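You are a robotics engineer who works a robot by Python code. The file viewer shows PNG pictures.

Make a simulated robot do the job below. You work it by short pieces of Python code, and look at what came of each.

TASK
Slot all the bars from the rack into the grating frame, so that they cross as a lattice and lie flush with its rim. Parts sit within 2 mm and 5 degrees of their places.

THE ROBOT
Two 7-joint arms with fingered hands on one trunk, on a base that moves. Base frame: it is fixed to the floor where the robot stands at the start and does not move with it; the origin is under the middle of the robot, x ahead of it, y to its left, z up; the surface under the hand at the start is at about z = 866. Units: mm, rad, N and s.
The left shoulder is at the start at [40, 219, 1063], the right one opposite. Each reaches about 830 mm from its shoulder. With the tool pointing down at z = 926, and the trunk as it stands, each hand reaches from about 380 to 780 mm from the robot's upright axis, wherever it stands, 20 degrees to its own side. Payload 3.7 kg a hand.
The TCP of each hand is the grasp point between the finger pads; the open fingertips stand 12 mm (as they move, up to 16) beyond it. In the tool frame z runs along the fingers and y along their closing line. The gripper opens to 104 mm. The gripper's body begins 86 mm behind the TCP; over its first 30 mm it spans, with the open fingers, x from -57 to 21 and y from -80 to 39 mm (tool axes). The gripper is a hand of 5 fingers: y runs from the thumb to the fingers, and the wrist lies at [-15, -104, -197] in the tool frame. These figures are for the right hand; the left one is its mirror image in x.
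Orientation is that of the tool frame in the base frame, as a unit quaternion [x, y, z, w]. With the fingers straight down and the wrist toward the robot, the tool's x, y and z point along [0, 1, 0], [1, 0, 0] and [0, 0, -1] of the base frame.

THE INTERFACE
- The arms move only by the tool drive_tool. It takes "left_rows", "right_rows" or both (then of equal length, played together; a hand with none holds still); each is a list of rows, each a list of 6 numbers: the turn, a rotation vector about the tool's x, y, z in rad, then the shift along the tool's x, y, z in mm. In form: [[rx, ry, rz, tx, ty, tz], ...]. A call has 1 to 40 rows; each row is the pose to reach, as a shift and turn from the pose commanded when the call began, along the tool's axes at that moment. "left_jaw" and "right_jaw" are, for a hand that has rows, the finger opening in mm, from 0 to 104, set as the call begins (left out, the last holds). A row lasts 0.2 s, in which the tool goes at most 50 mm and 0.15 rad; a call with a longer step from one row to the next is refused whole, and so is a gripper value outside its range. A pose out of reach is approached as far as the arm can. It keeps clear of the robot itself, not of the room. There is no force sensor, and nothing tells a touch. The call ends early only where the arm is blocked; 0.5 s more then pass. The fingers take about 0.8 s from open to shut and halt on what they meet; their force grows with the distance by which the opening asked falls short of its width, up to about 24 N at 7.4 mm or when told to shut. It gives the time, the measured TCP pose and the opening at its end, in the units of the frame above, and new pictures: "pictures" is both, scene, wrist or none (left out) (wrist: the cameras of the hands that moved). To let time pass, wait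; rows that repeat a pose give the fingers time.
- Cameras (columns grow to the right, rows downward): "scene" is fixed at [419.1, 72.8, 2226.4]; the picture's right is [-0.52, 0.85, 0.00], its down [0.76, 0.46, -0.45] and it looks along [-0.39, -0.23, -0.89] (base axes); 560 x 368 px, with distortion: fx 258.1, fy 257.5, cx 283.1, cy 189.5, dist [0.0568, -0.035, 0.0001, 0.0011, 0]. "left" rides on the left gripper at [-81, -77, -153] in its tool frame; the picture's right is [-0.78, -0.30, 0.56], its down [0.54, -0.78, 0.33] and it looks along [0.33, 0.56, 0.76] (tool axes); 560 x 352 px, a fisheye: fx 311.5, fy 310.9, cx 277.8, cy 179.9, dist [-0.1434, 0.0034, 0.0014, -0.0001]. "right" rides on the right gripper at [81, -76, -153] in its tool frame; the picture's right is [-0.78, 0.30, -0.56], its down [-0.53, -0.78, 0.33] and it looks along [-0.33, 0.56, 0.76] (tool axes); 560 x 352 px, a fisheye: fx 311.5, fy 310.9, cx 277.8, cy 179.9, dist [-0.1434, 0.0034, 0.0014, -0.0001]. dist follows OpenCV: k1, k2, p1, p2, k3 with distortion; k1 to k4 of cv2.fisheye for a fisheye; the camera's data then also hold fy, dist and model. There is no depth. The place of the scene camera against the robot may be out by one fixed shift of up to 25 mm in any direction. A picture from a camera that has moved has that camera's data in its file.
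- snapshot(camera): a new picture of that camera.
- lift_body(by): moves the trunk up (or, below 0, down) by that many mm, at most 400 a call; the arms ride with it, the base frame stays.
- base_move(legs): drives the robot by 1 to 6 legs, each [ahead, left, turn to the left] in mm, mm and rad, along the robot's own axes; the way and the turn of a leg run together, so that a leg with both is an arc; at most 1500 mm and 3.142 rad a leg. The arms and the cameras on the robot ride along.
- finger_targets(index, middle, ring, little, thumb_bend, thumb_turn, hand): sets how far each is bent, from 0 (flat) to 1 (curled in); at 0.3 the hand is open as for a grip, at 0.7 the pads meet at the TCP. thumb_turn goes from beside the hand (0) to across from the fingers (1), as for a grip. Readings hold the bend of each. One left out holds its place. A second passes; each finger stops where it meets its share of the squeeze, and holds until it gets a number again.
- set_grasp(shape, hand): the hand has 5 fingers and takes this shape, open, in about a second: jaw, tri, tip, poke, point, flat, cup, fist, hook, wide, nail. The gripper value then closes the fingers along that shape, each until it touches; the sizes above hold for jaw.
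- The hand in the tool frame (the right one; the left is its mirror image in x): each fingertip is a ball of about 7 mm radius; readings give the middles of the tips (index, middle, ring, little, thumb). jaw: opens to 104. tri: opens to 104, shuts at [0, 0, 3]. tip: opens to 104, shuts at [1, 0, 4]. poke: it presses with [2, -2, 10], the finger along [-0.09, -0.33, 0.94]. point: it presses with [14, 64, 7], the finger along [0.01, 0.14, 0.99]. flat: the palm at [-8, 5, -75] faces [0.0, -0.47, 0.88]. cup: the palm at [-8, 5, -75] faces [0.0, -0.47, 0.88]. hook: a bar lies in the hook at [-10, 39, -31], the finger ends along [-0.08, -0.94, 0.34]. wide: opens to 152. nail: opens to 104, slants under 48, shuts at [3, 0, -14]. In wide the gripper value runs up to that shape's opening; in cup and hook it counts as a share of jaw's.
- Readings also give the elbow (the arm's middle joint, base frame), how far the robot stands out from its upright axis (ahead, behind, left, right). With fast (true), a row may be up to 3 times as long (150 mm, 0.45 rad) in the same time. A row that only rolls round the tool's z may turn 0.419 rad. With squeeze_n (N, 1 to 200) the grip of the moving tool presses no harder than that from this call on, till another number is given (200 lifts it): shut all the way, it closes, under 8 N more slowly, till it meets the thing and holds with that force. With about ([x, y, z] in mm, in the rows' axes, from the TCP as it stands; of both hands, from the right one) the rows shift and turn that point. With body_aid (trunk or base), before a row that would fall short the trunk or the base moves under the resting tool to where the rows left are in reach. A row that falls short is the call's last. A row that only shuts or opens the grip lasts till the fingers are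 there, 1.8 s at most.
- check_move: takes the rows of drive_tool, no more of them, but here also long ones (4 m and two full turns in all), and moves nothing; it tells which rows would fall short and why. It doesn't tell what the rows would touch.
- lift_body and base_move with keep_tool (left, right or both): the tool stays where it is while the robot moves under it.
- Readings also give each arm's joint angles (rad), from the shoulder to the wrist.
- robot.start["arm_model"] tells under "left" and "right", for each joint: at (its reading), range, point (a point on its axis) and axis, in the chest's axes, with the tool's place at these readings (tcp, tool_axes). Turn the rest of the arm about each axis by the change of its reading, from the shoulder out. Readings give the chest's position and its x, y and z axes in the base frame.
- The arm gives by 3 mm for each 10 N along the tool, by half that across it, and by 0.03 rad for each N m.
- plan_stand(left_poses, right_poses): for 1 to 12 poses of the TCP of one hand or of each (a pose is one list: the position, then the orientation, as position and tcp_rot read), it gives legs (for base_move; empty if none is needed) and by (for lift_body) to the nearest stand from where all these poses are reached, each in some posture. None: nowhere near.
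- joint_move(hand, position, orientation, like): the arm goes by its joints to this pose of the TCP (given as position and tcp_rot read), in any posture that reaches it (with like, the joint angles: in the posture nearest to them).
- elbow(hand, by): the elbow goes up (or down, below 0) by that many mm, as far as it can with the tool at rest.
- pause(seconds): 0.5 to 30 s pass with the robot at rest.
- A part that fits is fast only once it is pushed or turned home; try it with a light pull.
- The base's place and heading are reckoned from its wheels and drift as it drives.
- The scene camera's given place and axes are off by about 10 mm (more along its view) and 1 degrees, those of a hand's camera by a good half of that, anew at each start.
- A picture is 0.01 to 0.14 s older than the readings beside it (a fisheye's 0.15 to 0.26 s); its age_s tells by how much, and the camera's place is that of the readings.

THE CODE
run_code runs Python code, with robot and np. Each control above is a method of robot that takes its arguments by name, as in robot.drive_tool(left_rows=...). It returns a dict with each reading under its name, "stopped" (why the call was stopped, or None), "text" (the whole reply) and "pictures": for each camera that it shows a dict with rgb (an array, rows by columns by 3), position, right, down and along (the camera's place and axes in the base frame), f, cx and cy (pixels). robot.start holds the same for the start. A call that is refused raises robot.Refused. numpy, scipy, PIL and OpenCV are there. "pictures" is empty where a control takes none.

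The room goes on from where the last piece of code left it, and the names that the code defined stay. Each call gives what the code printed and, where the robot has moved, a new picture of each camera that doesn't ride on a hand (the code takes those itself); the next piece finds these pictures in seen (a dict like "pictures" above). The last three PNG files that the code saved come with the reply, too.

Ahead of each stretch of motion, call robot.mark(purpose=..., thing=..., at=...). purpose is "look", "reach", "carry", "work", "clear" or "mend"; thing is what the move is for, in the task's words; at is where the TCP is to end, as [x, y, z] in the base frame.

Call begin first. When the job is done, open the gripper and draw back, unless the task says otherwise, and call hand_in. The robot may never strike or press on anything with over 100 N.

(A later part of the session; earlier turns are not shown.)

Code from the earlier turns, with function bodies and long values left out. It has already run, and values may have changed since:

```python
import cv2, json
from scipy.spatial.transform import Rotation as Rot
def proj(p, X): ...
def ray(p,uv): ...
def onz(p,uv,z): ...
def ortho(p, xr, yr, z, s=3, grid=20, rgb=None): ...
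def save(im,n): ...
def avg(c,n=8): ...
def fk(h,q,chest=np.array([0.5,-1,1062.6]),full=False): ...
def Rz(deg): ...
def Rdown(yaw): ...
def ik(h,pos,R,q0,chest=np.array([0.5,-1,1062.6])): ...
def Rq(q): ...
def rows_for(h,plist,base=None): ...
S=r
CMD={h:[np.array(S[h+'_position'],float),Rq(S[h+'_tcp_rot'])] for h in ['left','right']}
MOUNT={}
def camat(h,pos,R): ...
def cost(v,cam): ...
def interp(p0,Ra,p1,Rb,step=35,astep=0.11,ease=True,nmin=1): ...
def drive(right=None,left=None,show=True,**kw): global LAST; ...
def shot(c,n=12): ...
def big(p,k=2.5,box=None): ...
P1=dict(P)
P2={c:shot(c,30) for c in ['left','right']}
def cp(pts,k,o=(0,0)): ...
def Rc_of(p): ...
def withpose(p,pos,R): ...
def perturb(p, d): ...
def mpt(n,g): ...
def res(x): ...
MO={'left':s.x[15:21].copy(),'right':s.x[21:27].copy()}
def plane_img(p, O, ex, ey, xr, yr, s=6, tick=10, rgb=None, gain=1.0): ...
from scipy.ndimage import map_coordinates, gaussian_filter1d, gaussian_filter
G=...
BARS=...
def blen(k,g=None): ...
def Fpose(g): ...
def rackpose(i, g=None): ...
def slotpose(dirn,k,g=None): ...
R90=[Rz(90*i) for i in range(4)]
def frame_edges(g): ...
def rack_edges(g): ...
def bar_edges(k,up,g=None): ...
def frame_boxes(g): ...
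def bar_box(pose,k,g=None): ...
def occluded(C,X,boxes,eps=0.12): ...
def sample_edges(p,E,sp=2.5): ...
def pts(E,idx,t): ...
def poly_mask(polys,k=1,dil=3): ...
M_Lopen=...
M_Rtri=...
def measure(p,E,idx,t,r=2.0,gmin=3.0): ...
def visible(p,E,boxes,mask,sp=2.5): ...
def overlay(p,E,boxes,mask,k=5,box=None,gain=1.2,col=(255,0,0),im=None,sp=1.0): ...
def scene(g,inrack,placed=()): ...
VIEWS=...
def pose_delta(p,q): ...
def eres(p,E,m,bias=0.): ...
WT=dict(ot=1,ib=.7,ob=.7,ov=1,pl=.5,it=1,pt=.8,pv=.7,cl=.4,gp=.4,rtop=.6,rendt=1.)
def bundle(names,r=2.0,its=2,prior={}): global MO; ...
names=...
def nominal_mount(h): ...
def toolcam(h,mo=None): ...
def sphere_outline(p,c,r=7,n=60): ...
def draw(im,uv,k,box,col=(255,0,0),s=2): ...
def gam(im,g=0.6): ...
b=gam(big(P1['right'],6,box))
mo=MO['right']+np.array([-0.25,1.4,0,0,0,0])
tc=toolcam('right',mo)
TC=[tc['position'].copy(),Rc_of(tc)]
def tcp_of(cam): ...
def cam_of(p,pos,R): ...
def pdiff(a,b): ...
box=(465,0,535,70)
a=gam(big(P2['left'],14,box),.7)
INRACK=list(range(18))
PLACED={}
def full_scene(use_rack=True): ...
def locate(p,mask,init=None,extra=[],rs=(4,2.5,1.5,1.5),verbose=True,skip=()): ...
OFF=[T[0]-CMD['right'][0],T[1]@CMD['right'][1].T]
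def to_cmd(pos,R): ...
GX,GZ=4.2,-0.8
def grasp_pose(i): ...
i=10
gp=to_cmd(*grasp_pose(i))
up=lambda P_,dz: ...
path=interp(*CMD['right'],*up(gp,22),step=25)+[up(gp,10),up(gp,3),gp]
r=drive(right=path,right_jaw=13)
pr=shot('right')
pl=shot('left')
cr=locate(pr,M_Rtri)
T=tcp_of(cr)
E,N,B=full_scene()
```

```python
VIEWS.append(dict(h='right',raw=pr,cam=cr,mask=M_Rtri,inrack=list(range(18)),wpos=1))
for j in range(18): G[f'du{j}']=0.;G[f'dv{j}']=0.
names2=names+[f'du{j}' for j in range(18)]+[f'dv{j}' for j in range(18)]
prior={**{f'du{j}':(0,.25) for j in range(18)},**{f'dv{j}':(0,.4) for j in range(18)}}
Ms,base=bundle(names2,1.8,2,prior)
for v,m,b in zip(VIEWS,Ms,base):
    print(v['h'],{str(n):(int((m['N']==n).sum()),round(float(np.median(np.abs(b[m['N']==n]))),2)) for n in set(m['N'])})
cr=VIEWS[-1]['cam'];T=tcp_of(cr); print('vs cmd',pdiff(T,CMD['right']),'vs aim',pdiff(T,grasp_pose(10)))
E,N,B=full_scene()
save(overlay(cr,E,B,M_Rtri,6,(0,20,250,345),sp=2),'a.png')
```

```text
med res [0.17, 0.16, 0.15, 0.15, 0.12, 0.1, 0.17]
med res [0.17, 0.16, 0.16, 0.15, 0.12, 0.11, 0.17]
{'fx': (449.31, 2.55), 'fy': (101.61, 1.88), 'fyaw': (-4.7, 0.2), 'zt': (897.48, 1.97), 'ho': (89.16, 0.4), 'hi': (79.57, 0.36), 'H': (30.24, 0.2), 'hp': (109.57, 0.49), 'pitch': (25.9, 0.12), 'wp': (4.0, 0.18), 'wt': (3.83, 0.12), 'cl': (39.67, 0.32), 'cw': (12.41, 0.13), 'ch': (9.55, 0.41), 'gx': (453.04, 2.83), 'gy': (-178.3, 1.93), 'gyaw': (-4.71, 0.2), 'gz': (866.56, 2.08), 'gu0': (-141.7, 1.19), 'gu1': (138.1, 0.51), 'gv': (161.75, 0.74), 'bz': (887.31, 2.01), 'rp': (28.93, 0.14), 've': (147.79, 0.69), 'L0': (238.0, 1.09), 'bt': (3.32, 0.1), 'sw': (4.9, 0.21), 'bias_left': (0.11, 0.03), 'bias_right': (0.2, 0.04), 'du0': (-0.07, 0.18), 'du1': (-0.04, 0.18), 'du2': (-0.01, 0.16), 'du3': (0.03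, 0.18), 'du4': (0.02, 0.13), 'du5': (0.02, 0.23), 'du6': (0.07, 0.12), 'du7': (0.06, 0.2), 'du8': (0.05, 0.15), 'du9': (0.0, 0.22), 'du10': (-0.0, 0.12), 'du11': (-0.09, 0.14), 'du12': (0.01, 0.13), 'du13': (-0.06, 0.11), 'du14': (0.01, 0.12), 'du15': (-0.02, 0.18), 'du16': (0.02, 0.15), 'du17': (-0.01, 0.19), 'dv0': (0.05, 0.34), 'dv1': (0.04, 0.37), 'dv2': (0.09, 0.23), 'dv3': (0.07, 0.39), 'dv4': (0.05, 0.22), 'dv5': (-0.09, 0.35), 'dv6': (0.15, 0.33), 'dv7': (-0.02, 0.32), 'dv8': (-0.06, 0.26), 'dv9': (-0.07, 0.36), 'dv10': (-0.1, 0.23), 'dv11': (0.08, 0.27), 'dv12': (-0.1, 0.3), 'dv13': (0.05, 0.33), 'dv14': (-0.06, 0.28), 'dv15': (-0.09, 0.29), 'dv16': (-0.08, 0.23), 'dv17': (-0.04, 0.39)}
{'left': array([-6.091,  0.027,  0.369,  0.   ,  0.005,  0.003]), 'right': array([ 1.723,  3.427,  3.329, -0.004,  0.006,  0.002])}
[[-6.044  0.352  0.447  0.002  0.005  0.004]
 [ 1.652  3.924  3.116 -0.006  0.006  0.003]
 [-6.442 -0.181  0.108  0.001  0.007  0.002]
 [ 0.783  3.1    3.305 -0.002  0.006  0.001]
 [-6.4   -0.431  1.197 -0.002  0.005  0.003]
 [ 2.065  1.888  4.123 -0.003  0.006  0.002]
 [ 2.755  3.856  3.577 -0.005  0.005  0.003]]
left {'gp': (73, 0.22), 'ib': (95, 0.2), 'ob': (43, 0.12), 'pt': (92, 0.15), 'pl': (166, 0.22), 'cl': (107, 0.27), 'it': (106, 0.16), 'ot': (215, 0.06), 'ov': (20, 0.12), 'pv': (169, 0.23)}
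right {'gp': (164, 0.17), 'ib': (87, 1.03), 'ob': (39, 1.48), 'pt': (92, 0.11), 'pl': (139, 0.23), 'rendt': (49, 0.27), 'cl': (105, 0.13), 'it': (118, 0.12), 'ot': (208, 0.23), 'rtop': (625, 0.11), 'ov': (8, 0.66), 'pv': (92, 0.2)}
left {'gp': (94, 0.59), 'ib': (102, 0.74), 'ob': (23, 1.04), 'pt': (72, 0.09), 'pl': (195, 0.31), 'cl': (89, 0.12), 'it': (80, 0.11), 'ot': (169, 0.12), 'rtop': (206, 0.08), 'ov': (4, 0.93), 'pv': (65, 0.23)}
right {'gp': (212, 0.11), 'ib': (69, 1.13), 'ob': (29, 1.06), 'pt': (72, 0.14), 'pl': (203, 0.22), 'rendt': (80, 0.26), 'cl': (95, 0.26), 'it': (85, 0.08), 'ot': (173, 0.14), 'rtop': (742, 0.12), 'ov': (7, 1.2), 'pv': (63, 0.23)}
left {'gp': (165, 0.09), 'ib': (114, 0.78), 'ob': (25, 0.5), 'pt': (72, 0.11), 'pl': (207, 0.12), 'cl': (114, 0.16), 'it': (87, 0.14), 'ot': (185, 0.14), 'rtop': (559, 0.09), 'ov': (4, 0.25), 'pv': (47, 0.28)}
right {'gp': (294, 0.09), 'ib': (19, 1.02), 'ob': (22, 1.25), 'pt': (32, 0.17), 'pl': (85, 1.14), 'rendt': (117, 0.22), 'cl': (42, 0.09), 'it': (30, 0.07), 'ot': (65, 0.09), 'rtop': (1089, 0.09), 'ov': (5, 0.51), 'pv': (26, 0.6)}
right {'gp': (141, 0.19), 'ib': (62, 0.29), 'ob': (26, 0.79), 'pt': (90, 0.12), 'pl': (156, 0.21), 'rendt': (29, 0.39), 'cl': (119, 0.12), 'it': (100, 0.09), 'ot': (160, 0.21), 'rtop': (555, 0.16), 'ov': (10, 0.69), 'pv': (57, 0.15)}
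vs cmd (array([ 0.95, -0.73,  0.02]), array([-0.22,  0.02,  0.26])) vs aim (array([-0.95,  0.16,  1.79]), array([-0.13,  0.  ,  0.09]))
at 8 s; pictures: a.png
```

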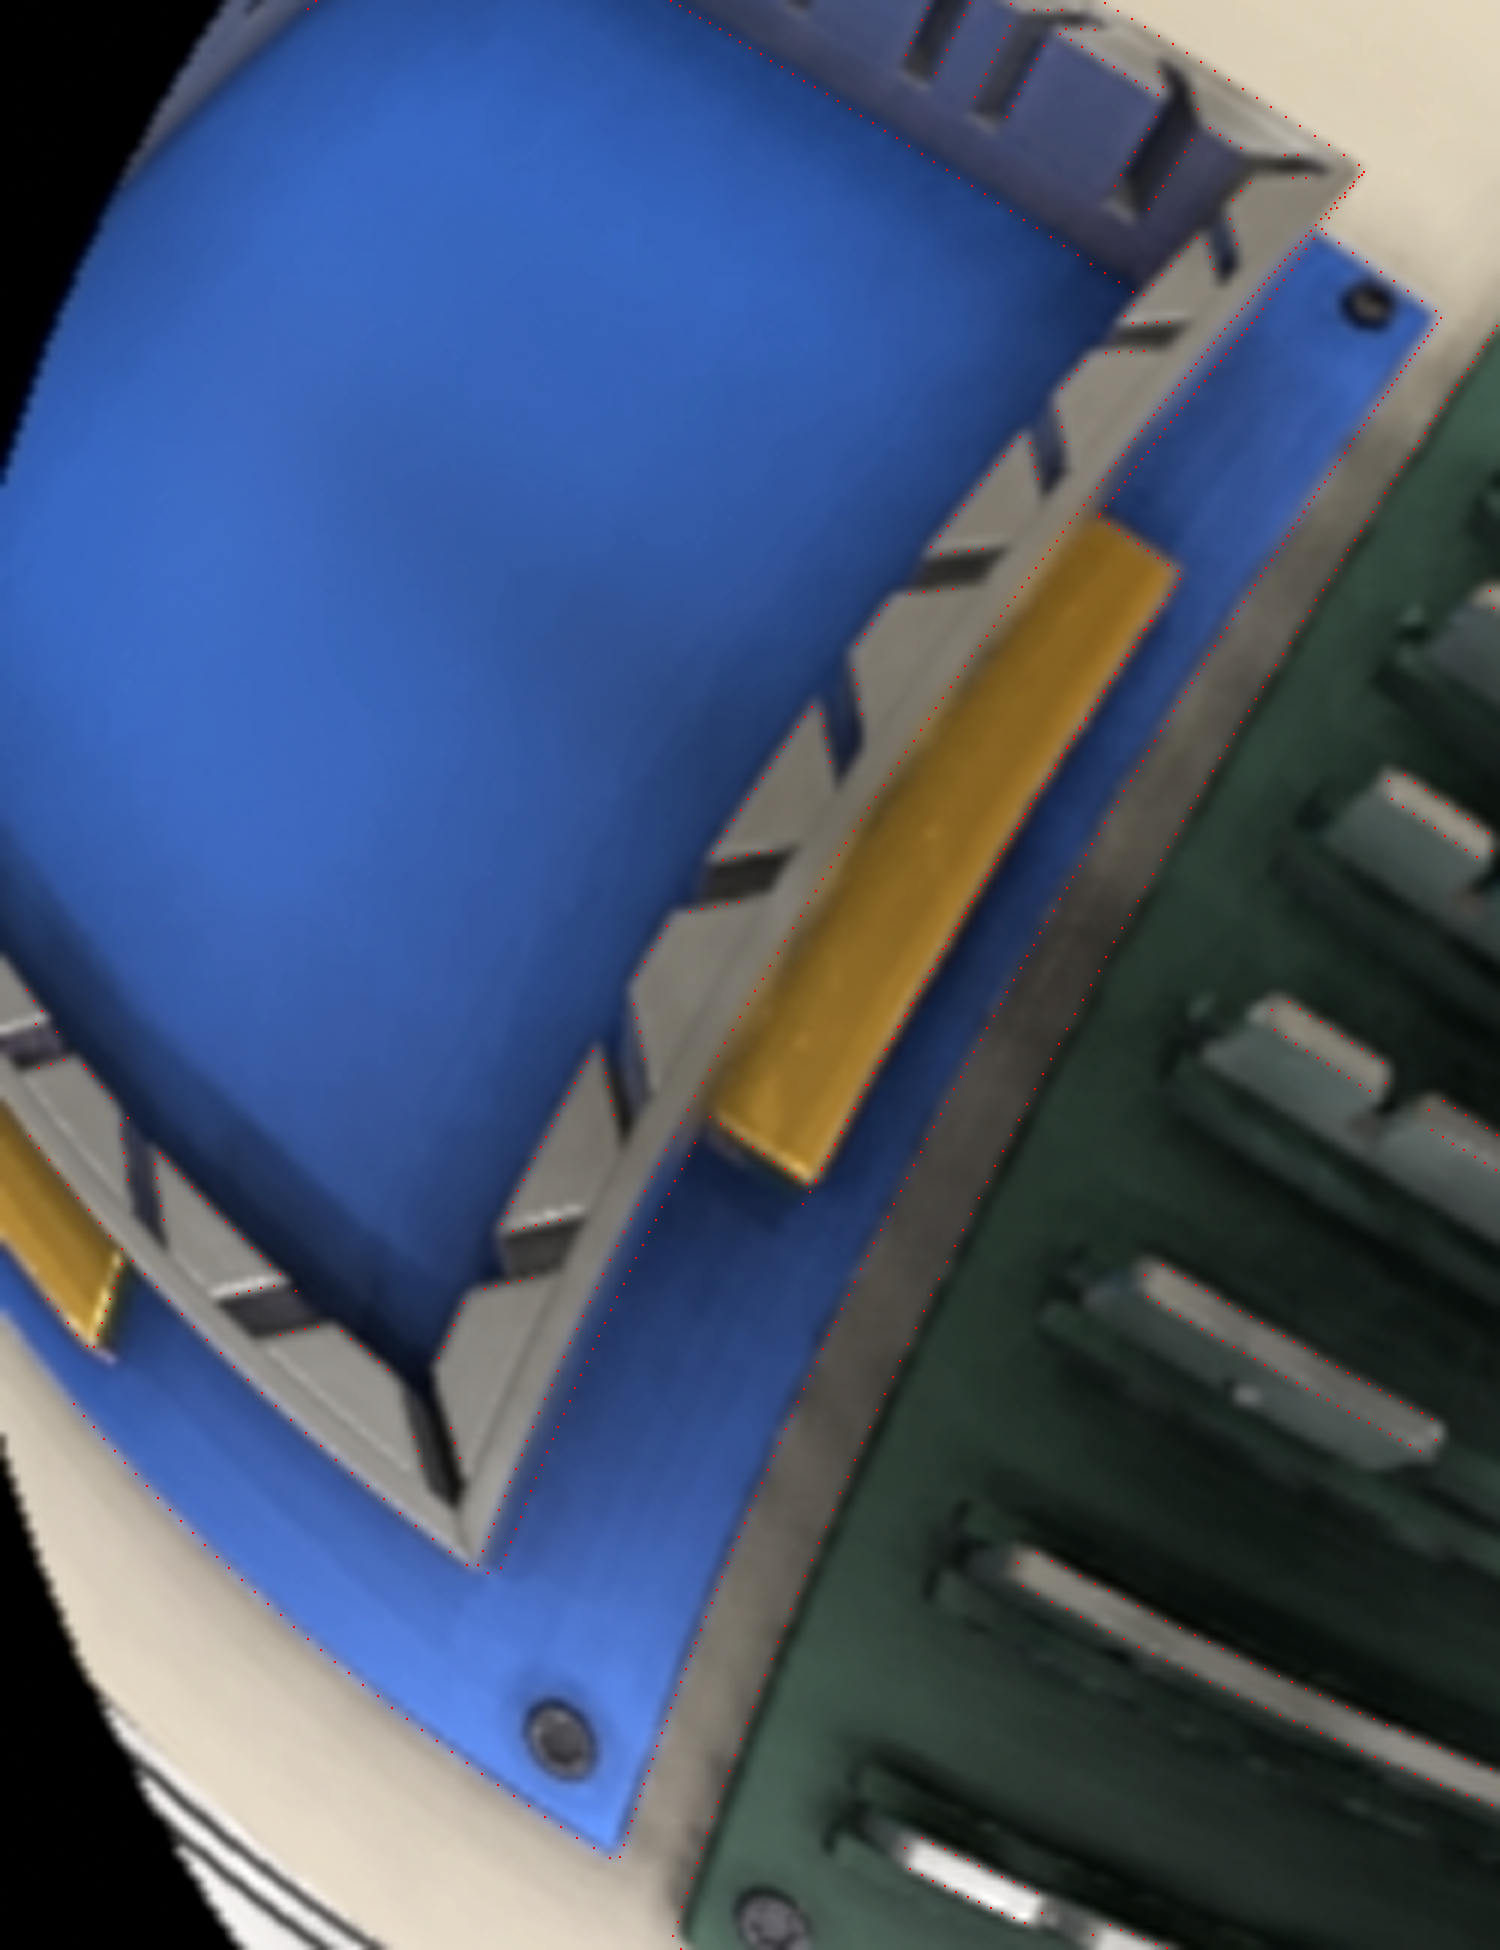

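```python
G.update(zp=3.5,H=28.5,gz=869.5,gt=3.5,hq=86.0)
_fe=frame_edges
def frame_edges(g):
    E,N=_fe(g); O,R=Fpose(g); hp=g['hp'];z=-g['H']-g['zp']
    e=np.array([[(hp,-hp,z),(hp,hp,z)]],float); e=np.concatenate([e@Rr.T for Rr in R90])@R.T+O
    return np.concatenate([E,e]),N+['plb']*4
def rack_edges(g):
    a,b,v=g['gu0'],g['gu1'],g['gv']; L=[]
    for z in (g['gz'],g['gz']-g['gt']): L+=[[(b,-v,z),(b,v,z)],[(b,v,z),(a,v,z)],[(a,v,z),(a,-v,z)],[(a,-v,z),(b,-v,z)]]
    return np.array(L,float)@Rz(g['gyaw']).T+[g['gx'],g['gy'],0],['gp']*4+['gpb']*4
WT.update(plb=.5,gpb=.4,ob=.3,ov=.5)
_vis=visible
def visible_n(p,E,N,boxes,mask,sp=2.5):
    idx,t=_vis(p,E,boxes,mask,sp); D=E[:,1]-E[:,0]; out=np.c_[D[:,1],-D[:,0]]
    front=((p['position']-E[:,0])[:,:2]*out).sum(1)>0
    bad=(np.isin(N,['pl','gp'])&front)|(np.isin(N,['plb','gpb'])&~front)
    if p['position'][2]>0 and p.get('hand','')!='left': bad|=np.isin(N,['ob'])
    kp=~bad[idx]; return idx[kp],t[kp]
def visible(p,E,boxes,mask,sp=2.5):
    if len(E)>=len(N_REF) and np.allclose(E[0,0],frame_edges(G)[0][0,0],atol=3):
        N=np.array(list(N_REF)+['x']*(len(E)-len(N_REF))); return visible_n(p,E,N,boxes,mask,sp)
    return _vis(p,E,boxes,mask,sp)
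N_REF=frame_edges(G)[1]+rack_edges(G)[1]
for j in range(18): G[f'du{j}']=0.;G[f'dv{j}']=0.
names=names+['zp','gt']
Ms,base=bundle(names,2,2,dict(zp=(3.5,1),gt=(3.5,1)));Ms,base=bundle(names,1.5,2,dict(zp=(3.5,1),gt=(3.5,1)))
for v,m,b in zip(VIEWS,Ms,base):
    print(v['h'],{str(n):(int((m['N']==n).sum()),round(float(np.median(np.abs(b[m['N']==n]))),2)) for n in set(m['N'])})
cr=VIEWS[-1]['cam'];T=tcp_of(cr); print('vs cmd',pdiff(T,CMD['right']),'vs aim',pdiff(T,grasp_pose(10)))
```

```text
med res [0.32, 0.15, 0.16, 0.14, 0.13, 0.12, 0.17]
med res [0.25, 0.15, 0.14, 0.14, 0.12, 0.12, 0.17]
{'fx': (449.37, 2.54), 'fy': (101.7, 1.88), 'fyaw': (-4.66, 0.2), 'zt': (897.69, 1.97), 'ho': (89.17, 0.4), 'hi': (79.58, 0.36), 'H': (28.89, 0.29), 'hp': (109.38, 0.49), 'pitch': (25.89, 0.12), 'wp': (3.99, 0.18), 'wt': (3.88, 0.11), 'cl': (39.69, 0.3), 'cw': (12.4, 0.13), 'ch': (8.48, 0.51), 'gx': (453.32, 2.81), 'gy': (-178.2, 1.93), 'gyaw': (-4.68, 0.2), 'gz': (867.18, 2.07), 'gu0': (-141.58, 1.18), 'gu1': (137.85, 0.5), 'gv': (161.49, 0.74), 'bz': (887.5, 2.01), 'rp': (28.93, 0.13), 've': (147.75, 0.68), 'L0': (237.93, 1.09), 'bt': (3.3, 0.1), 'sw': (4.98, 0.21), 'bias_left': (0.11, 0.03), 'bias_right': (0.2, 0.04), 'zp': (2.04, 0.45), 'gt': (3.85, 0.84)}
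{'left': array([-5.988,  0.206,  0.172,  0.001,  0.005,  0.002]), 'right': array([ 1.825,  3.294,  3.256, -0.003,  0.005,  0.002])}
[[-5.971  0.472  0.246  0.002  0.005  0.003]
 [ 1.722  3.783  3.043 -0.006  0.006  0.002]
 [-6.331  0.038 -0.089  0.002  0.006  0.002]
 [ 0.925  3.01   3.211 -0.002  0.006  0.   ]
 [-6.179 -0.135  0.965 -0.002  0.004  0.002]
 [ 2.161  1.772  4.154 -0.003  0.006  0.001]
 [ 2.859  3.676  3.493 -0.004  0.005  0.002]]
med res [0.22, 0.15, 0.13, 0.14, 0.12, 0.11, 0.17]
med res [0.21, 0.15, 0.13, 0.14, 0.12, 0.11, 0.17]
{'fx': (449.33, 2.54), 'fy': (101.68, 1.88), 'fyaw': (-4.67, 0.2), 'zt': (897.7, 1.97), 'ho': (89.18, 0.4), 'hi': (79.58, 0.35), 'H': (28.95, 0.29), 'hp': (109.37, 0.49), 'pitch': (25.89, 0.12), 'wp': (3.98, 0.18), 'wt': (3.87, 0.11), 'cl': (39.68, 0.32), 'cw': (12.4, 0.12), 'ch': (8.27, 0.47), 'gx': (453.29, 2.81), 'gy': (-178.23, 1.93), 'gyaw': (-4.69, 0.2), 'gz': (867.04, 2.07), 'gu0': (-141.62, 1.18), 'gu1': (137.87, 0.5), 'gv': (161.5, 0.74), 'bz': (887.43, 2.0), 'rp': (28.94, 0.13), 've': (147.81, 0.68), 'L0': (238.02, 1.09), 'bt': (3.33, 0.1), 'sw': (4.93, 0.21), 'bias_left': (0.1, 0.03), 'bias_right': (0.19, 0.04), 'zp': (1.79, 0.41), 'gt': (3.86, 0.82)}
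{'left': array([-6.009,  0.195,  0.123,  0.001,  0.005,  0.002]), 'right': array([ 1.874,  3.365,  3.24 , -0.003,  0.005,  0.002])}
[[-5.994  0.488  0.187  0.002  0.005  0.004]
 [ 1.775  3.862  3.029 -0.006  0.005  0.003]
 [-6.363 -0.002 -0.129  0.001  0.006  0.002]
 [ 0.973  3.094  3.194 -0.002  0.006  0.   ]
 [-6.156 -0.146  0.905 -0.002  0.004  0.003]
 [ 2.14   1.863  4.114 -0.003  0.006  0.002]
 [ 2.925  3.722  3.483 -0.004  0.005  0.003]]
left {'gp': (58, 0.18), 'ib': (91, 0.8), 'ob': (44, 1.07), 'gpb': (16, 0.37), 'pt': (116, 0.17), 'pl': (62, 0.46), 'plb': (103, 0.3), 'cl': (107, 0.28), 'it': (104, 0.15), 'ot': (215, 0.07), 'ov': (20, 0.11), 'pv': (167, 0.22)}
right {'gp': (58, 0.31), 'ib': (87, 0.46), 'gpb': (105, 0.18), 'pt': (126, 0.14), 'pl': (138, 0.22), 'rendt': (49, 0.23), 'cl': (105, 0.11), 'it': (117, 0.12), 'ot': (208, 0.22), 'rtop': (621, 0.11), 'ov': (8, 0.63), 'pv': (92, 0.19)}
left {'gp': (25, 0.07), 'ib': (101, 0.57), 'gpb': (69, 0.1), 'pt': (78, 0.11), 'pl': (144, 0.2), 'plb': (51, 0.51), 'cl': (89, 0.12), 'it': (80, 0.11), 'ot': (168, 0.12), 'rtop': (206, 0.07), 'ov': (3, 0.97), 'pv': (60, 0.2)}
right {'gp': (145, 0.09), 'ib': (71, 0.81), 'gpb': (67, 0.1), 'pt': (92, 0.15), 'pl': (80, 0.23), 'plb': (113, 0.32), 'rendt': (79, 0.25), 'cl': (95, 0.24), 'it': (85, 0.08), 'ot': (170, 0.14), 'rtop': (740, 0.11), 'ov': (6, 0.75), 'pv': (63, 0.21)}
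left {'gp': (98, 0.07), 'ib': (112, 0.51), 'gpb': (66, 0.11), 'pt': (84, 0.11), 'pl': (205, 0.18), 'cl': (112, 0.13), 'it': (86, 0.14), 'ot': (185, 0.16), 'rtop': (555, 0.09), 'ov': (3, 0.36), 'pv': (47, 0.25)}
right {'gp': (294, 0.09), 'ib': (19, 1.2), 'pt': (34, 0.17), 'pl': (29, 0.27), 'plb': (55, 1.18), 'rendt': (117, 0.24), 'cl': (43, 0.13), 'it': (30, 0.07), 'ot': (65, 0.08), 'rtop': (1080, 0.1), 'ov': (5, 0.41), 'pv': (25, 0.52)}
right {'gp': (8, 0.21), 'ib': (59, 0.5), 'gpb': (132, 0.23), 'pt': (119, 0.15), 'pl': (152, 0.18), 'rendt': (28, 0.37), 'cl': (119, 0.11), 'it': (100, 0.1), 'ot': (158, 0.22), 'rtop': (552, 0.16), 'ov': (8, 0.64), 'pv': (57, 0.13)}
vs cmd (array([ 1.1 , -0.66,  0.2 ]), array([-0.21,  0.03,  0.3 ])) vs aim (array([-0.99,  0.08,  1.85]), array([-0.11,  0.01,  0.12]))
at 8 s; pictures: none, as the robot has not moved
```

```python
WT.update(ib=.25,ob=.2,plb=.3)
Ms,base=bundle(names,1.5,2,dict(zp=(2,1),gt=(3.5,1)))
cr=VIEWS[-1]['cam'];T=tcp_of(cr)
def setoff(T): 
    OFF[0]=T[0]-CMD['right'][0]; OFF[1]=T[1]@CMD['right'][1].T
setoff(T)
gp=to_cmd(*grasp_pose(10)); print(gp[0])
r=drive(right=[gp]*3,right_jaw=0,squeeze_n=15)
print(r['right_fingertips'],r['right_bend'])
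pr=shot('right');pl=shot('left')
cr=locate(pr,M_Rtri); T=tcp_of(cr); print('vs cmd',pdiff(T,CMD['right']),'vs aim',pdiff(T,grasp_pose(10)))
save(gam(big(pr,2.5),.8),'a.png'); save(gam(big(pr,8,(190,160,330,290)),.8),'c.png');save(gam(big(pl,10,(440,20,540,120)),.7),'b.png')
```

```text
med res [0.19, 0.16, 0.14, 0.14, 0.12, 0.11, 0.17]
med res [0.2, 0.16, 0.13, 0.14, 0.12, 0.11, 0.17]
{'fx': (449.29, 2.54), 'fy': (101.71, 1.88), 'fyaw': (-4.68, 0.2), 'zt': (897.66, 1.97), 'ho': (89.15, 0.4), 'hi': (79.56, 0.36), 'H': (29.71, 0.34), 'hp': (109.44, 0.5), 'pitch': (25.89, 0.12), 'wp': (4.02, 0.18), 'wt': (3.9, 0.11), 'cl': (39.64, 0.32), 'cw': (12.37, 0.12), 'ch': (8.99, 0.49), 'gx': (453.21, 2.81), 'gy': (-178.16, 1.93), 'gyaw': (-4.7, 0.2), 'gz': (866.97, 2.08), 'gu0': (-141.64, 1.18), 'gu1': (137.88, 0.5), 'gv': (161.51, 0.74), 'bz': (887.34, 2.01), 'rp': (28.93, 0.13), 've': (147.8, 0.68), 'L0': (237.98, 1.09), 'bt': (3.28, 0.1), 'sw': (4.98, 0.21), 'bias_left': (0.12, 0.03), 'bias_right': (0.21, 0.04), 'zp': (1.03, 0.53), 'gt': (3.87, 0.82)}
{'left': array([-6.02 ,  0.121,  0.159,  0.   ,  0.005,  0.003]), 'right': array([ 1.808,  3.373,  3.271, -0.004,  0.005,  0.002])}
[[-5.996  0.426  0.227  0.002  0.005  0.004]
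 [ 1.72   3.875  3.06  -0.006  0.005  0.003]
 [-6.372 -0.087 -0.116  0.001  0.006  0.002]
 [ 0.916  3.066  3.221 -0.002  0.006  0.   ]
 [-6.212 -0.234  1.029 -0.002  0.005  0.003]
 [ 2.038  1.862  4.16  -0.003  0.006  0.002]
 [ 2.844  3.767  3.514 -0.004  0.004  0.003]]
[429.965 -73.127 886.447]
right t 9.2 pos [427.3 -73.1 887.2] err [-2.67  0.03  0.75] rot [-0.11 -0.05  0.21] gap 0.1 stopped None
[[8.4, 4.9, 3.8], [-8.0, 5.4, 3.9], [-24.8, -6.9, -57.7], [-36.6, -7.5, -63.8], [0.0, -7.3, 2.9]] [0.7, 0.7, 0.96, 0.98, 0.7, 1.0]
right fit n 1804 med 0.17 delta [0.406 0.057 0.706 0.003 0.001 0.005]
vs cmd (array([ 0.68, -0.52,  1.24]), array([-0.03, -0.27, -0.02])) vs aim (array([-0.38,  0.07,  1.15]), array([ 0.16, -0.3 , -0.31]))
at 9 s; pictures: scene, a.png, c.png, b.png
```

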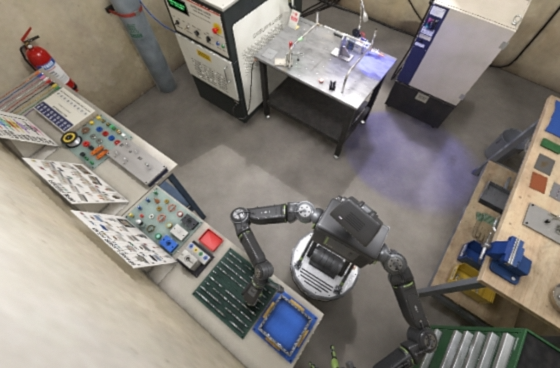

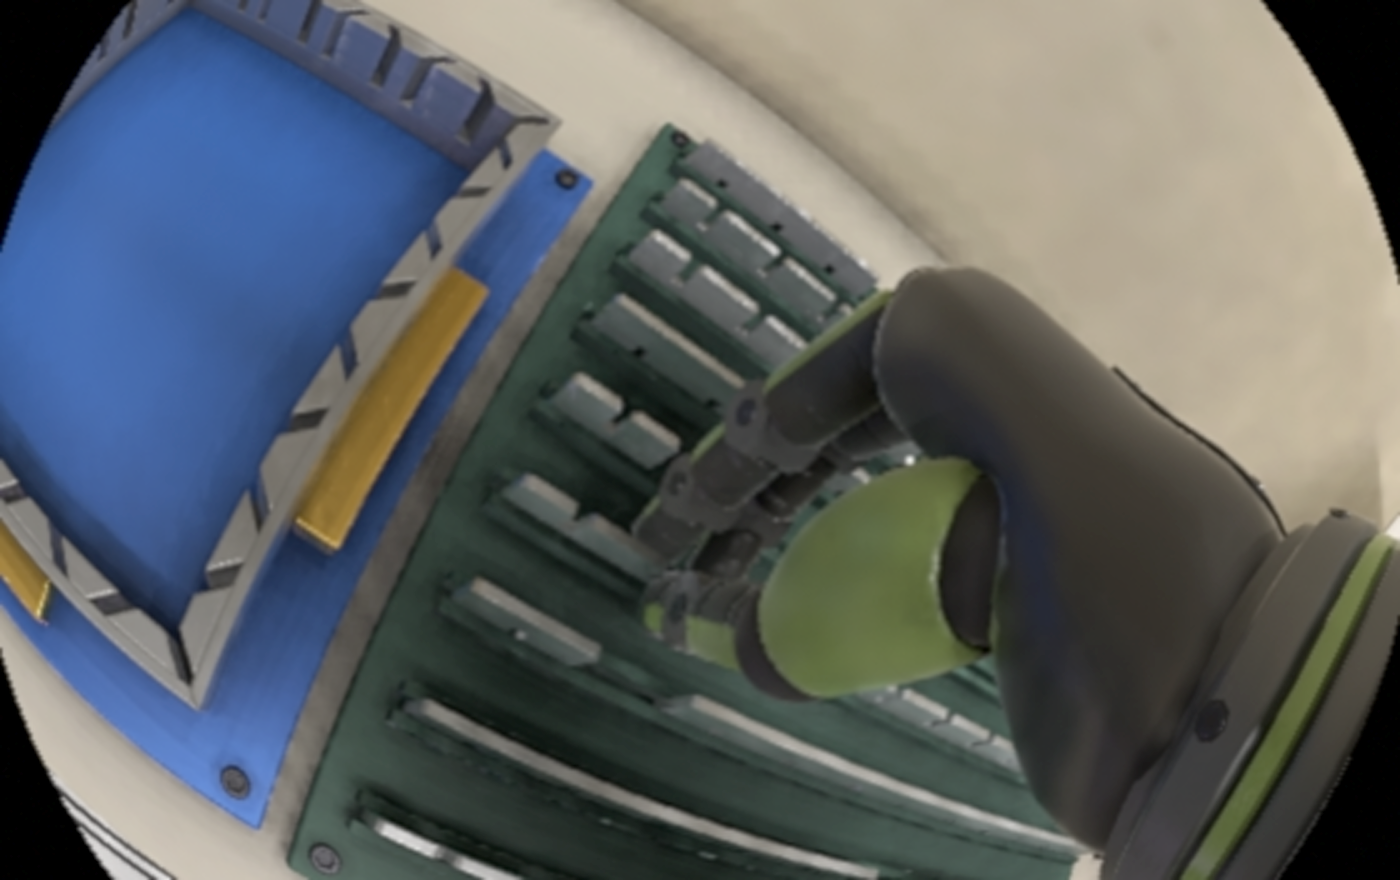

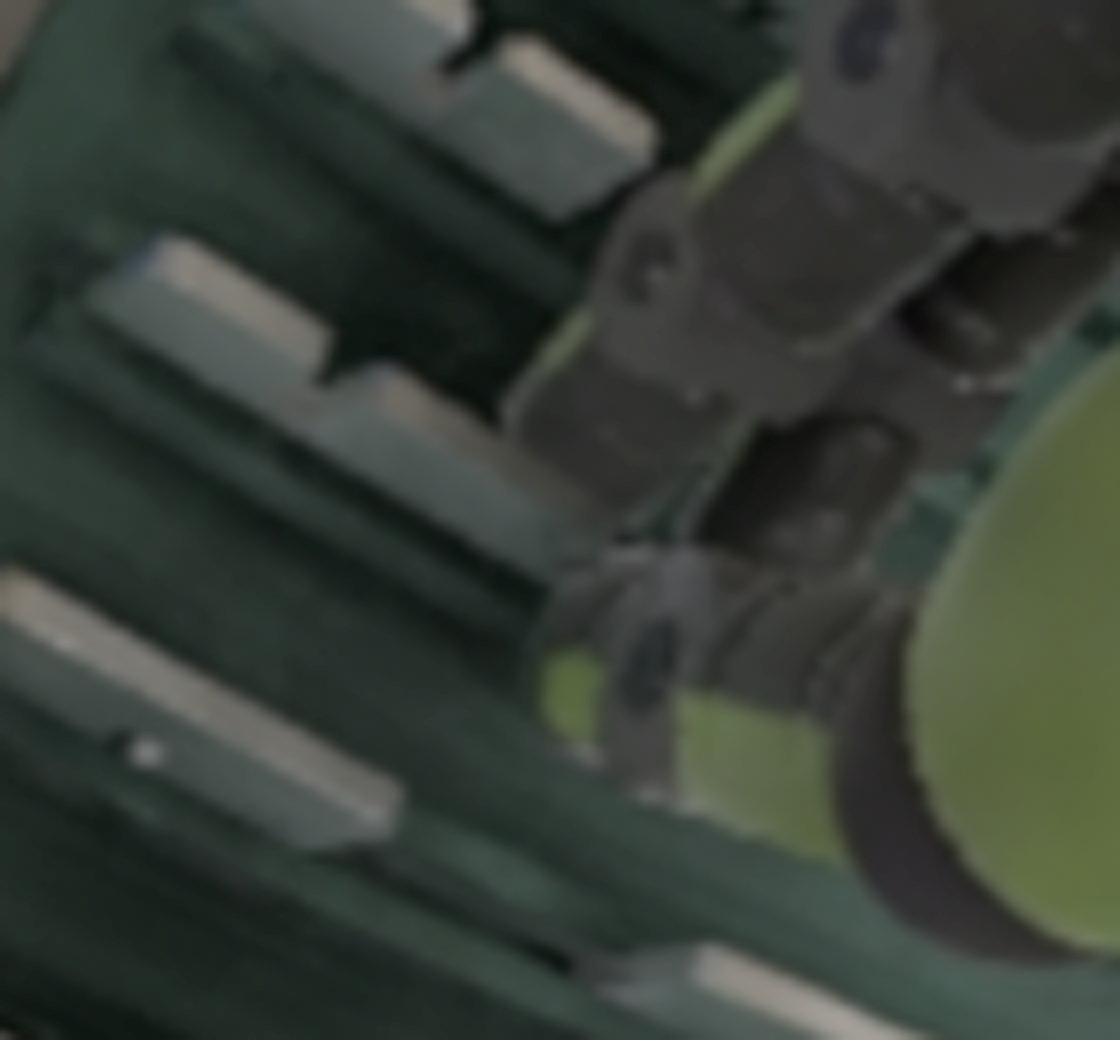

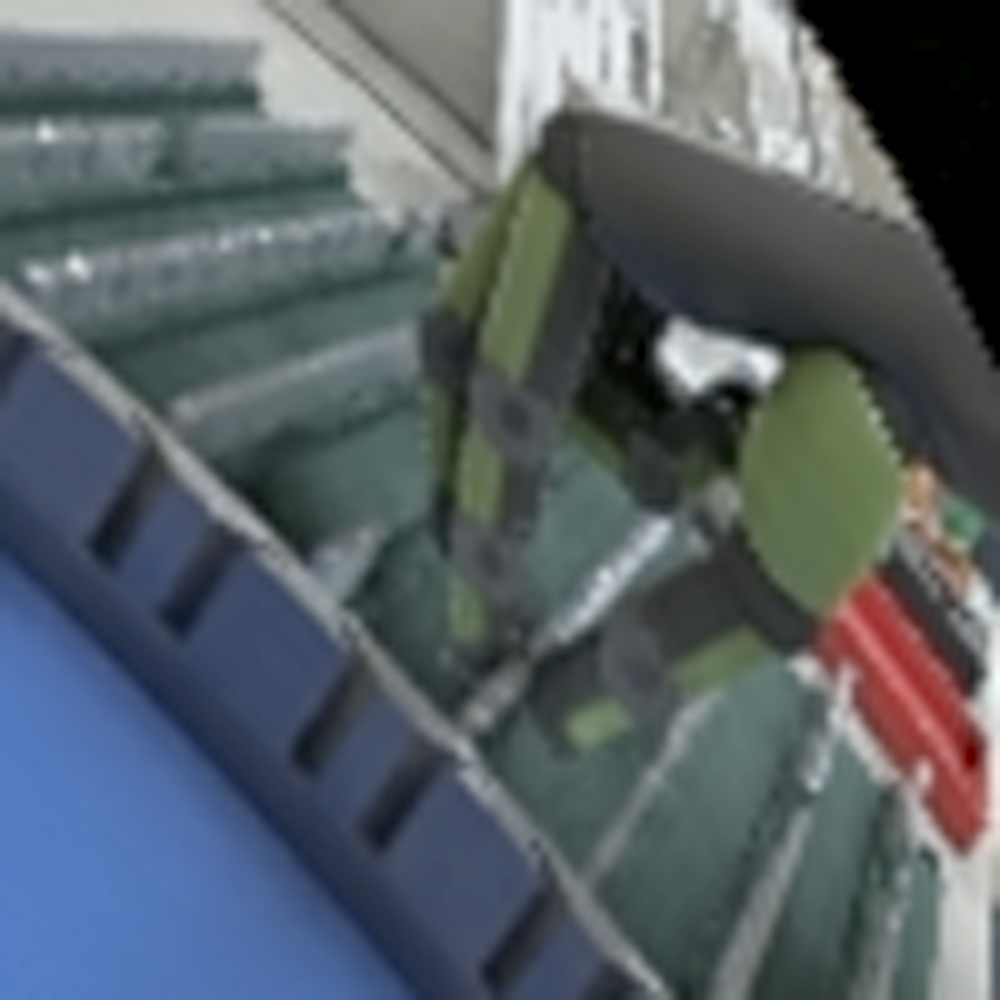

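```python
M_Rshut=poly_mask([[(630,520),(660,470),(720,415),(735,385),(890,285),(930,265),(980,265),(1120,365),(1280,520),(1400,510),(1400,880),(1110,880),(1040,810),(1000,670),(880,690),(800,702),(740,680),(665,650),(640,615),(650,580),(660,565)]],2.5,2)
def hand_spheres(gap=0):
    L=[]; y=7+gap/2
    for x in (8.4,-8.2):
        for a,b,r0,r1 in [((x,y,4),(x,y+22,-22),7.5,9),((x,y+22,-22),(x,50,-48),9,10)]:
            for t in np.linspace(0,1,8): L.append((np.array(a)*(1-t)+np.array(b)*t,r0*(1-t)+r1*t))
    for a,b,r0,r1 in [((0,-y-1,3),(0,-y-12,-18),8.5,11),((0,-y-12,-18),(0,-32,-45),11,14),((0,-32,-45),(0,-25,-80),20,25),((-10,20,-75),(-15,-40,-130),42,45)]:
        for t in np.linspace(0,1,6): L.append((np.array(a)*(1-t)+np.array(b)*t,r0*(1-t)+r1*t))
    return L
def left_mask(cl,T,gap=0):
    return M_Lopen|poly_mask([sphere_outline(cl,T[0]+T[1]@c,r,20) for c,r in hand_spheres(gap)],1,1)
def mul(A,B): return A[0]+A[1]@B[0],A[1]@B[1]
def inv(A): return -A[1].T@A[0],A[1].T
def bperturb(Bp,d): return Bp[0]+Bp[1]@d[:3],Bp[1]@Rot.from_rotvec(d[3:]).as_matrix()
def bdelta(A,B): return np.r_[A[1].T@(B[0]-A[0]),Rot.from_matrix(A[1].T@B[1]).as_rotvec()]
def fmt(d): return 'xyz %s roll,pitch,yaw %s'%(d[:3].round(2),np.degrees(d[3:]).round(2))
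WB=dict(top=1,bot=1,endv=1,slv=.6,endt=1)
def fit_bar(i,init,cams,sig=(1,2,1,.07,.012,.04),rs=(4,3,2,1.5,1.5),prior=None,zmax=None,verbose=True,skip=()):
    k,upn=BARS[i][2],BARS[i][3]; e,n=bar_edges(k,upn); n=np.array(n)
    B0=frame_boxes(G)+[bar_box(rackpose(j),BARS[j][2]) for j in INRACK if j!=i]+[bar_box(P_,BARS[j][2]) for j,P_ in PLACED.items() if j!=i]
    Bp=init; prior=prior or init; Pw=np.diag(1/np.array(sig)**2)
    for r in rs:
        Ms=[]
        for cam,mask in cams:
            E=e@Bp[1].T+Bp[0]; idx,t=_vis(cam,E,B0+[bar_box(Bp,k)],mask,1.5)
            kp=~np.isin(n[idx],list(skip)+(['endt'] if cam['hand']=='left' else []))
            if zmax is not None: kp&=pts(e,idx,t)[:,2]<zmax
            idx,t=idx[kp],t[kp]
            if len(idx)==0: continue
            m=measure(cam,E,idx,t,r if cam['hand']=='right' else max(1.2,r*.7),2.0); m['w']=m['w']*np.array([WB[a] for a in n[m['idx']]]); m['X']=pts(e,m['idx'],m['t']); m['cam']=cam; m['N']=n[m['idx']]; Ms.append(m)
        f=lambda Q:np.concatenate([((proj(m['cam'],m['X']@Q[1].T+Q[0])-m['uv'])*m['n']).sum(1)-G['bias_'+m['cam']['hand']]*m['sg'] for m in Ms])
        w0=np.concatenate([m['w'] for m in Ms])
        for gn in range(5):
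            r0=f(Bp); w=w0/0.6/np.sqrt(1+(r0/(0.4 if r<2 else 0.3*r))**2)
            J=np.stack([(f(bperturb(Bp,1e-5*v))-r0)/1e-5 for v in np.eye(6)],1)*w[:,None]
            H=J.T@J+Pw; Bp=bperturb(Bp,-np.linalg.solve(H,J.T@(r0*w)+Pw@bdelta(prior,Bp)))
    r0=f(Bp); sd=np.sqrt(np.diag(np.linalg.inv(H))); o=0; txt=''
    for m in Ms:
        rr=r0[o:o+len(m['w'])]; o+=len(rr); m['r']=rr
        txt+=' '+m['cam']['hand'][0]+':'+' '.join(f"{a}{(m['N']==a).sum()}/{np.median(np.abs(rr[m['N']==a])):.2f}" for a in sorted(set(m['N'])))
    if verbose: print('bar fit',txt,'| sd',fmt(sd))
    global BM; BM=Ms
    return Bp
def bar_view(i,Bp,cam,mask,k=7,pad=22,ref=None,g=.75):
    e,n=bar_edges(BARS[i][2],BARS[i][3]); E=e@Bp[1].T+Bp[0]; uv=proj(cam,E.reshape(-1,3))
    lo=np.clip(uv.min(0)-pad,0,[500,300]).astype(int);hi=np.clip(uv.max(0)+pad,lo+20,[560,352]).astype(int); box=(lo[0],lo[1],hi[0],hi[1])
    k=int(min(12,max(3,1300//max(hi-lo)))); im=gam(big(cam,k,box),g)
    B0=frame_boxes(G)+[bar_box(P_,BARS[j][2]) for j,P_ in PLACED.items() if j!=i]
    idx,t=_vis(cam,E,B0+[bar_box(Bp,BARS[i][2])],mask,1.3); draw(im,proj(cam,pts(E,idx,t)),k,box)
    if ref is not None:
        L=blen(BARS[i][2])/2;t=G['bt']/2
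        Er=np.array([[(-L,-t,0),(L,-t,0)],[(-L,t,0),(L,t,0)],[(L,-t,0),(L,t,0)],[(-L,-t,0),(-L,t,0)]])@ref[1].T+ref[0]
        idx,t=_vis(cam,Er,[bar_box(Bp,BARS[i][2])],mask,1.3); draw(im,proj(cam,pts(Er,idx,t)),k,box,(0,255,0))
    return im
i=10
Bp=fit_bar(i,rackpose(i),[(cr,M_Rshut)],sig=(.5,1.5,.3,.06,.005,.01),zmax=10)
print('vs rack',fmt(bdelta(rackpose(i),Bp))); INH=mul(inv(T),Bp); print('in hand',fmt(bdelta(T,Bp)))
save(bar_view(i,Bp,cr,M_Rshut),'c.png')
INRACK.remove(i)
def hover_tcp(dirn,k,hgt,inh):   # bar's bottom hgt above the rim
    return mul(up(slotpose(dirn,k),G['bh']+hgt),inv(inh))
TGT=(-1,-3)
hp_=to_cmd(*hover_tcp(*TGT,7,(INH[0],np.eye(3)))); print(hp_[0])
def carry_path(A,Bq,lift=(4,12,25),top=None,step=35,drop=(9,3)):
    path=[up(A,d) for d in lift]; top=top or max(Bq[0][2]+16,A[0][2]+45)
    a=up(A,lift[-1]); b=up(Bq,drop[0])
    seg=interp(*a,*b,step=step,astep=0.105); n=len(seg)
    for j,(p,R) in enumerate(seg):
        s_=(j+1)/n; z=p[2]
        if j<n-1: z=max(z,top-(top-b[0][2])*max(0,(s_-.6)/.4)**2)
        path.append((np.array([p[0],p[1],z]),R))
    return path+[up(Bq,d) for d in drop[1:]]+[Bq]
path=carry_path(CMD['right'],hp_,lift=(4,13,27,40))
print(np.array([p[0] for p in path]).round(0)); print(robot.check_move(right_rows=rows_for('right',path))['text'])
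```

```text
bar fit  r:endt2/0.19 endv4/0.44 slv5/1.03 top23/0.06 | sd xyz [0.25 0.28 0.3 ] roll,pitch,yaw [3.32 0.28 0.41]
vs rack xyz [-0.16  1.71 -0.04] roll,pitch,yaw [0.45 0.01 0.05]
in hand xyz [4.01 2.06 0.33] roll,pitch,yaw [ 0.73 -0.17 -0.26]
[393.588 160.507 924.893]
[[430. -73. 890.]
 [430. -73. 899.]
 [430. -73. 913.]
 [430. -73. 926.]
 [427. -54. 941.]
 [423. -27. 941.]
 [418.   7. 941.]
 [412.  44. 941.]
 [406.  81. 941.]
 [401. 114. 940.]
 [397. 141. 938.]
 [394. 161. 934.]
 [394. 161. 928.]
 [394. 161. 925.]]
every row is in reach
right fingertips at the last pose, as now bent (base frame): [[401.0, 162.0, 921.0], [390.0, 151.0, 921.0], [368.0, 149.0, 983.0], [359.0, 143.0, 989.0], [387.0, 166.0, 922.0]]
at 9 s; pictures: scene, c.png
```

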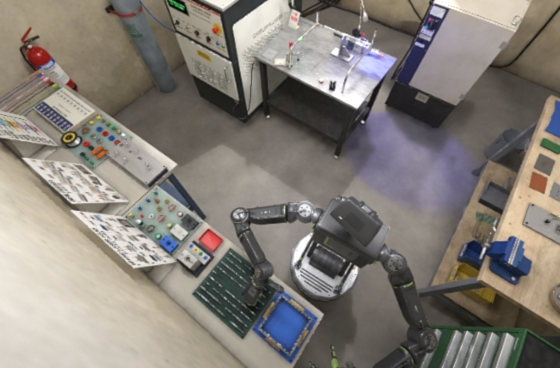

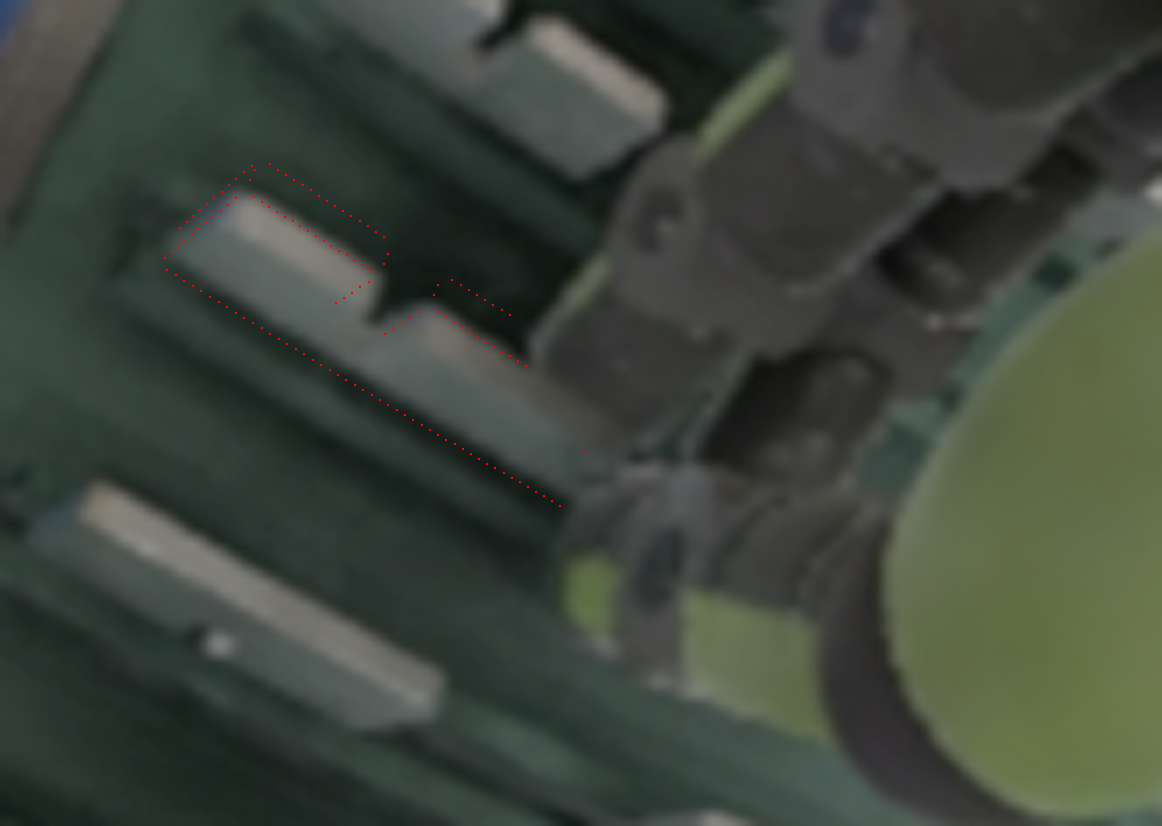

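```python
import itertools
def grad_fields(cam):
    if 'gx_' not in cam:
        f=cam['f32']; cam['gx_']=gaussian_filter(f,(.6,.6,0),order=(0,1,0)); cam['gy_']=gaussian_filter(f,(.6,.6,0),order=(1,0,0))
    return cam['gx_'],cam['gy_']
def coarse(i,Bp,cams,grids,zmax=None,pen=None):
    k,upn=BARS[i][2],BARS[i][3]; e,n=bar_edges(k,upn); n=np.array(n)
    B0=frame_boxes(G)+[bar_box(P_,BARS[j][2]) for j,P_ in PLACED.items() if j!=i]
    D=np.array(list(itertools.product(*grids)),float); sc=np.zeros(len(D))
    for cam,mask in cams:
        E=e@Bp[1].T+Bp[0]; idx,t=_vis(cam,E,B0+[bar_box(Bp,k)],mask,2.0)
        if zmax is not None: kp=pts(e,idx,t)[:,2]<zmax; idx,t=idx[kp],t[kp]
        if not len(idx): continue
        x=pts(e,idx,t); X=pts(E,idx,t); uv=proj(cam,X); dd=E[idx,1]-E[idx,0]; Tn=proj(cam,X+0.01*dd)-uv; Tn/=np.linalg.norm(Tn,axis=1,keepdims=True); Nn=np.c_[-Tn[:,1],Tn[:,0]]
        J=np.stack([(proj(cam,x@bperturb(Bp,1e-4*v)[1].T+bperturb(Bp,1e-4*v)[0])-uv)/1e-4 for v in np.eye(6)],-1)
        gx,gy=grad_fields(cam)
        for a in range(0,len(D),4000):
            Q=(uv[None]+np.einsum('nij,dj->dni',J,D[a:a+4000])).astype(np.float32)
            g=cv2.remap(gx,Q[...,0],Q[...,1],cv2.INTER_LINEAR)*Nn[None,:,0:1]+cv2.remap(gy,Q[...,0],Q[...,1],cv2.INTER_LINEAR)*Nn[None,:,1:2]
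            sc[a:a+4000]+=np.sqrt(np.sqrt((g**2).mean(-1))).sum(1)
    d=D[sc.argmax()]; return bperturb(Bp,d),d
ar=lambda a,s:np.arange(-a,a+1e-9,s)
INRACK.append(i)
Bc,d=coarse(i,rackpose(i),[(cr,M_Rshut)],[ar(1,.5),ar(3,.25),[0],[0],[0],ar(.02,.01)],zmax=3); print(fmt(d))
Bp=fit_bar(i,Bc,[(cr,M_Rshut)],sig=(.5,1.5,.3,.08,.005,.02),zmax=10,rs=(1.5,1.5),prior=rackpose(i))
print('vs rack',fmt(bdelta(rackpose(i),Bp))); INH=mul(inv(T),Bp); print('in hand',fmt(bdelta(T,Bp)))
save(bar_view(i,Bp,cr,M_Rshut),'c.png')
INRACK.remove(i)
hp_=to_cmd(*hover_tcp(*TGT,7,(INH[0],np.eye(3))))
path=carry_path(CMD['right'],hp_,lift=(4,13,27,40))
robot.mark(purpose='carry',thing='84 mm notch-up bar to its pockets in the frame',at=hp_[0].tolist())
r=drive(right=path); print(r['right_fingertips'],r['right_elbow'],r['right_joint angles'],r['chest position'])
pr=shot('right');pl=shot('left')
save(gam(big(pr,2.5),.8),'a.png');save(gam(big(pl,2.5),.8),'b.png')
```

```text
xyz [ 0. -1.  0.] roll,pitch,yaw [ 0.    0.   -0.57]
bar fit  r:endt5/0.92 endv6/0.71 slv5/0.84 top53/0.14 | sd xyz [0.2  0.29 0.29] roll,pitch,yaw [3.3  0.28 0.46]
vs rack xyz [-0.21 -1.44  0.  ] roll,pitch,yaw [ 1.22  0.   -0.08]
in hand xyz [ 3.94 -1.08  0.36] roll,pitch,yaw [ 1.51 -0.18 -0.4 ]
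right t 12.5 pos [394.8 158.4 924.5] err [-0.88  0.25 -0.42] rot [0.03 0.11 0.11] gap 0.1 stopped None
[[8.4, 4.8, 4.8], [-7.8, 4.9, 3.8], [-24.6, -4.8, -65.8], [-37.1, -5.4, -71.3], [0.0, -7.3, 2.9]] [290.4, -64.0, 1171.2] [1.93, 0.065, -1.751, 1.682, -1.656, 1.869, -0.749] [-46.7, 160.9, 1061.7]
at 12 s; pictures: scene, c.png, a.png, b.png
```

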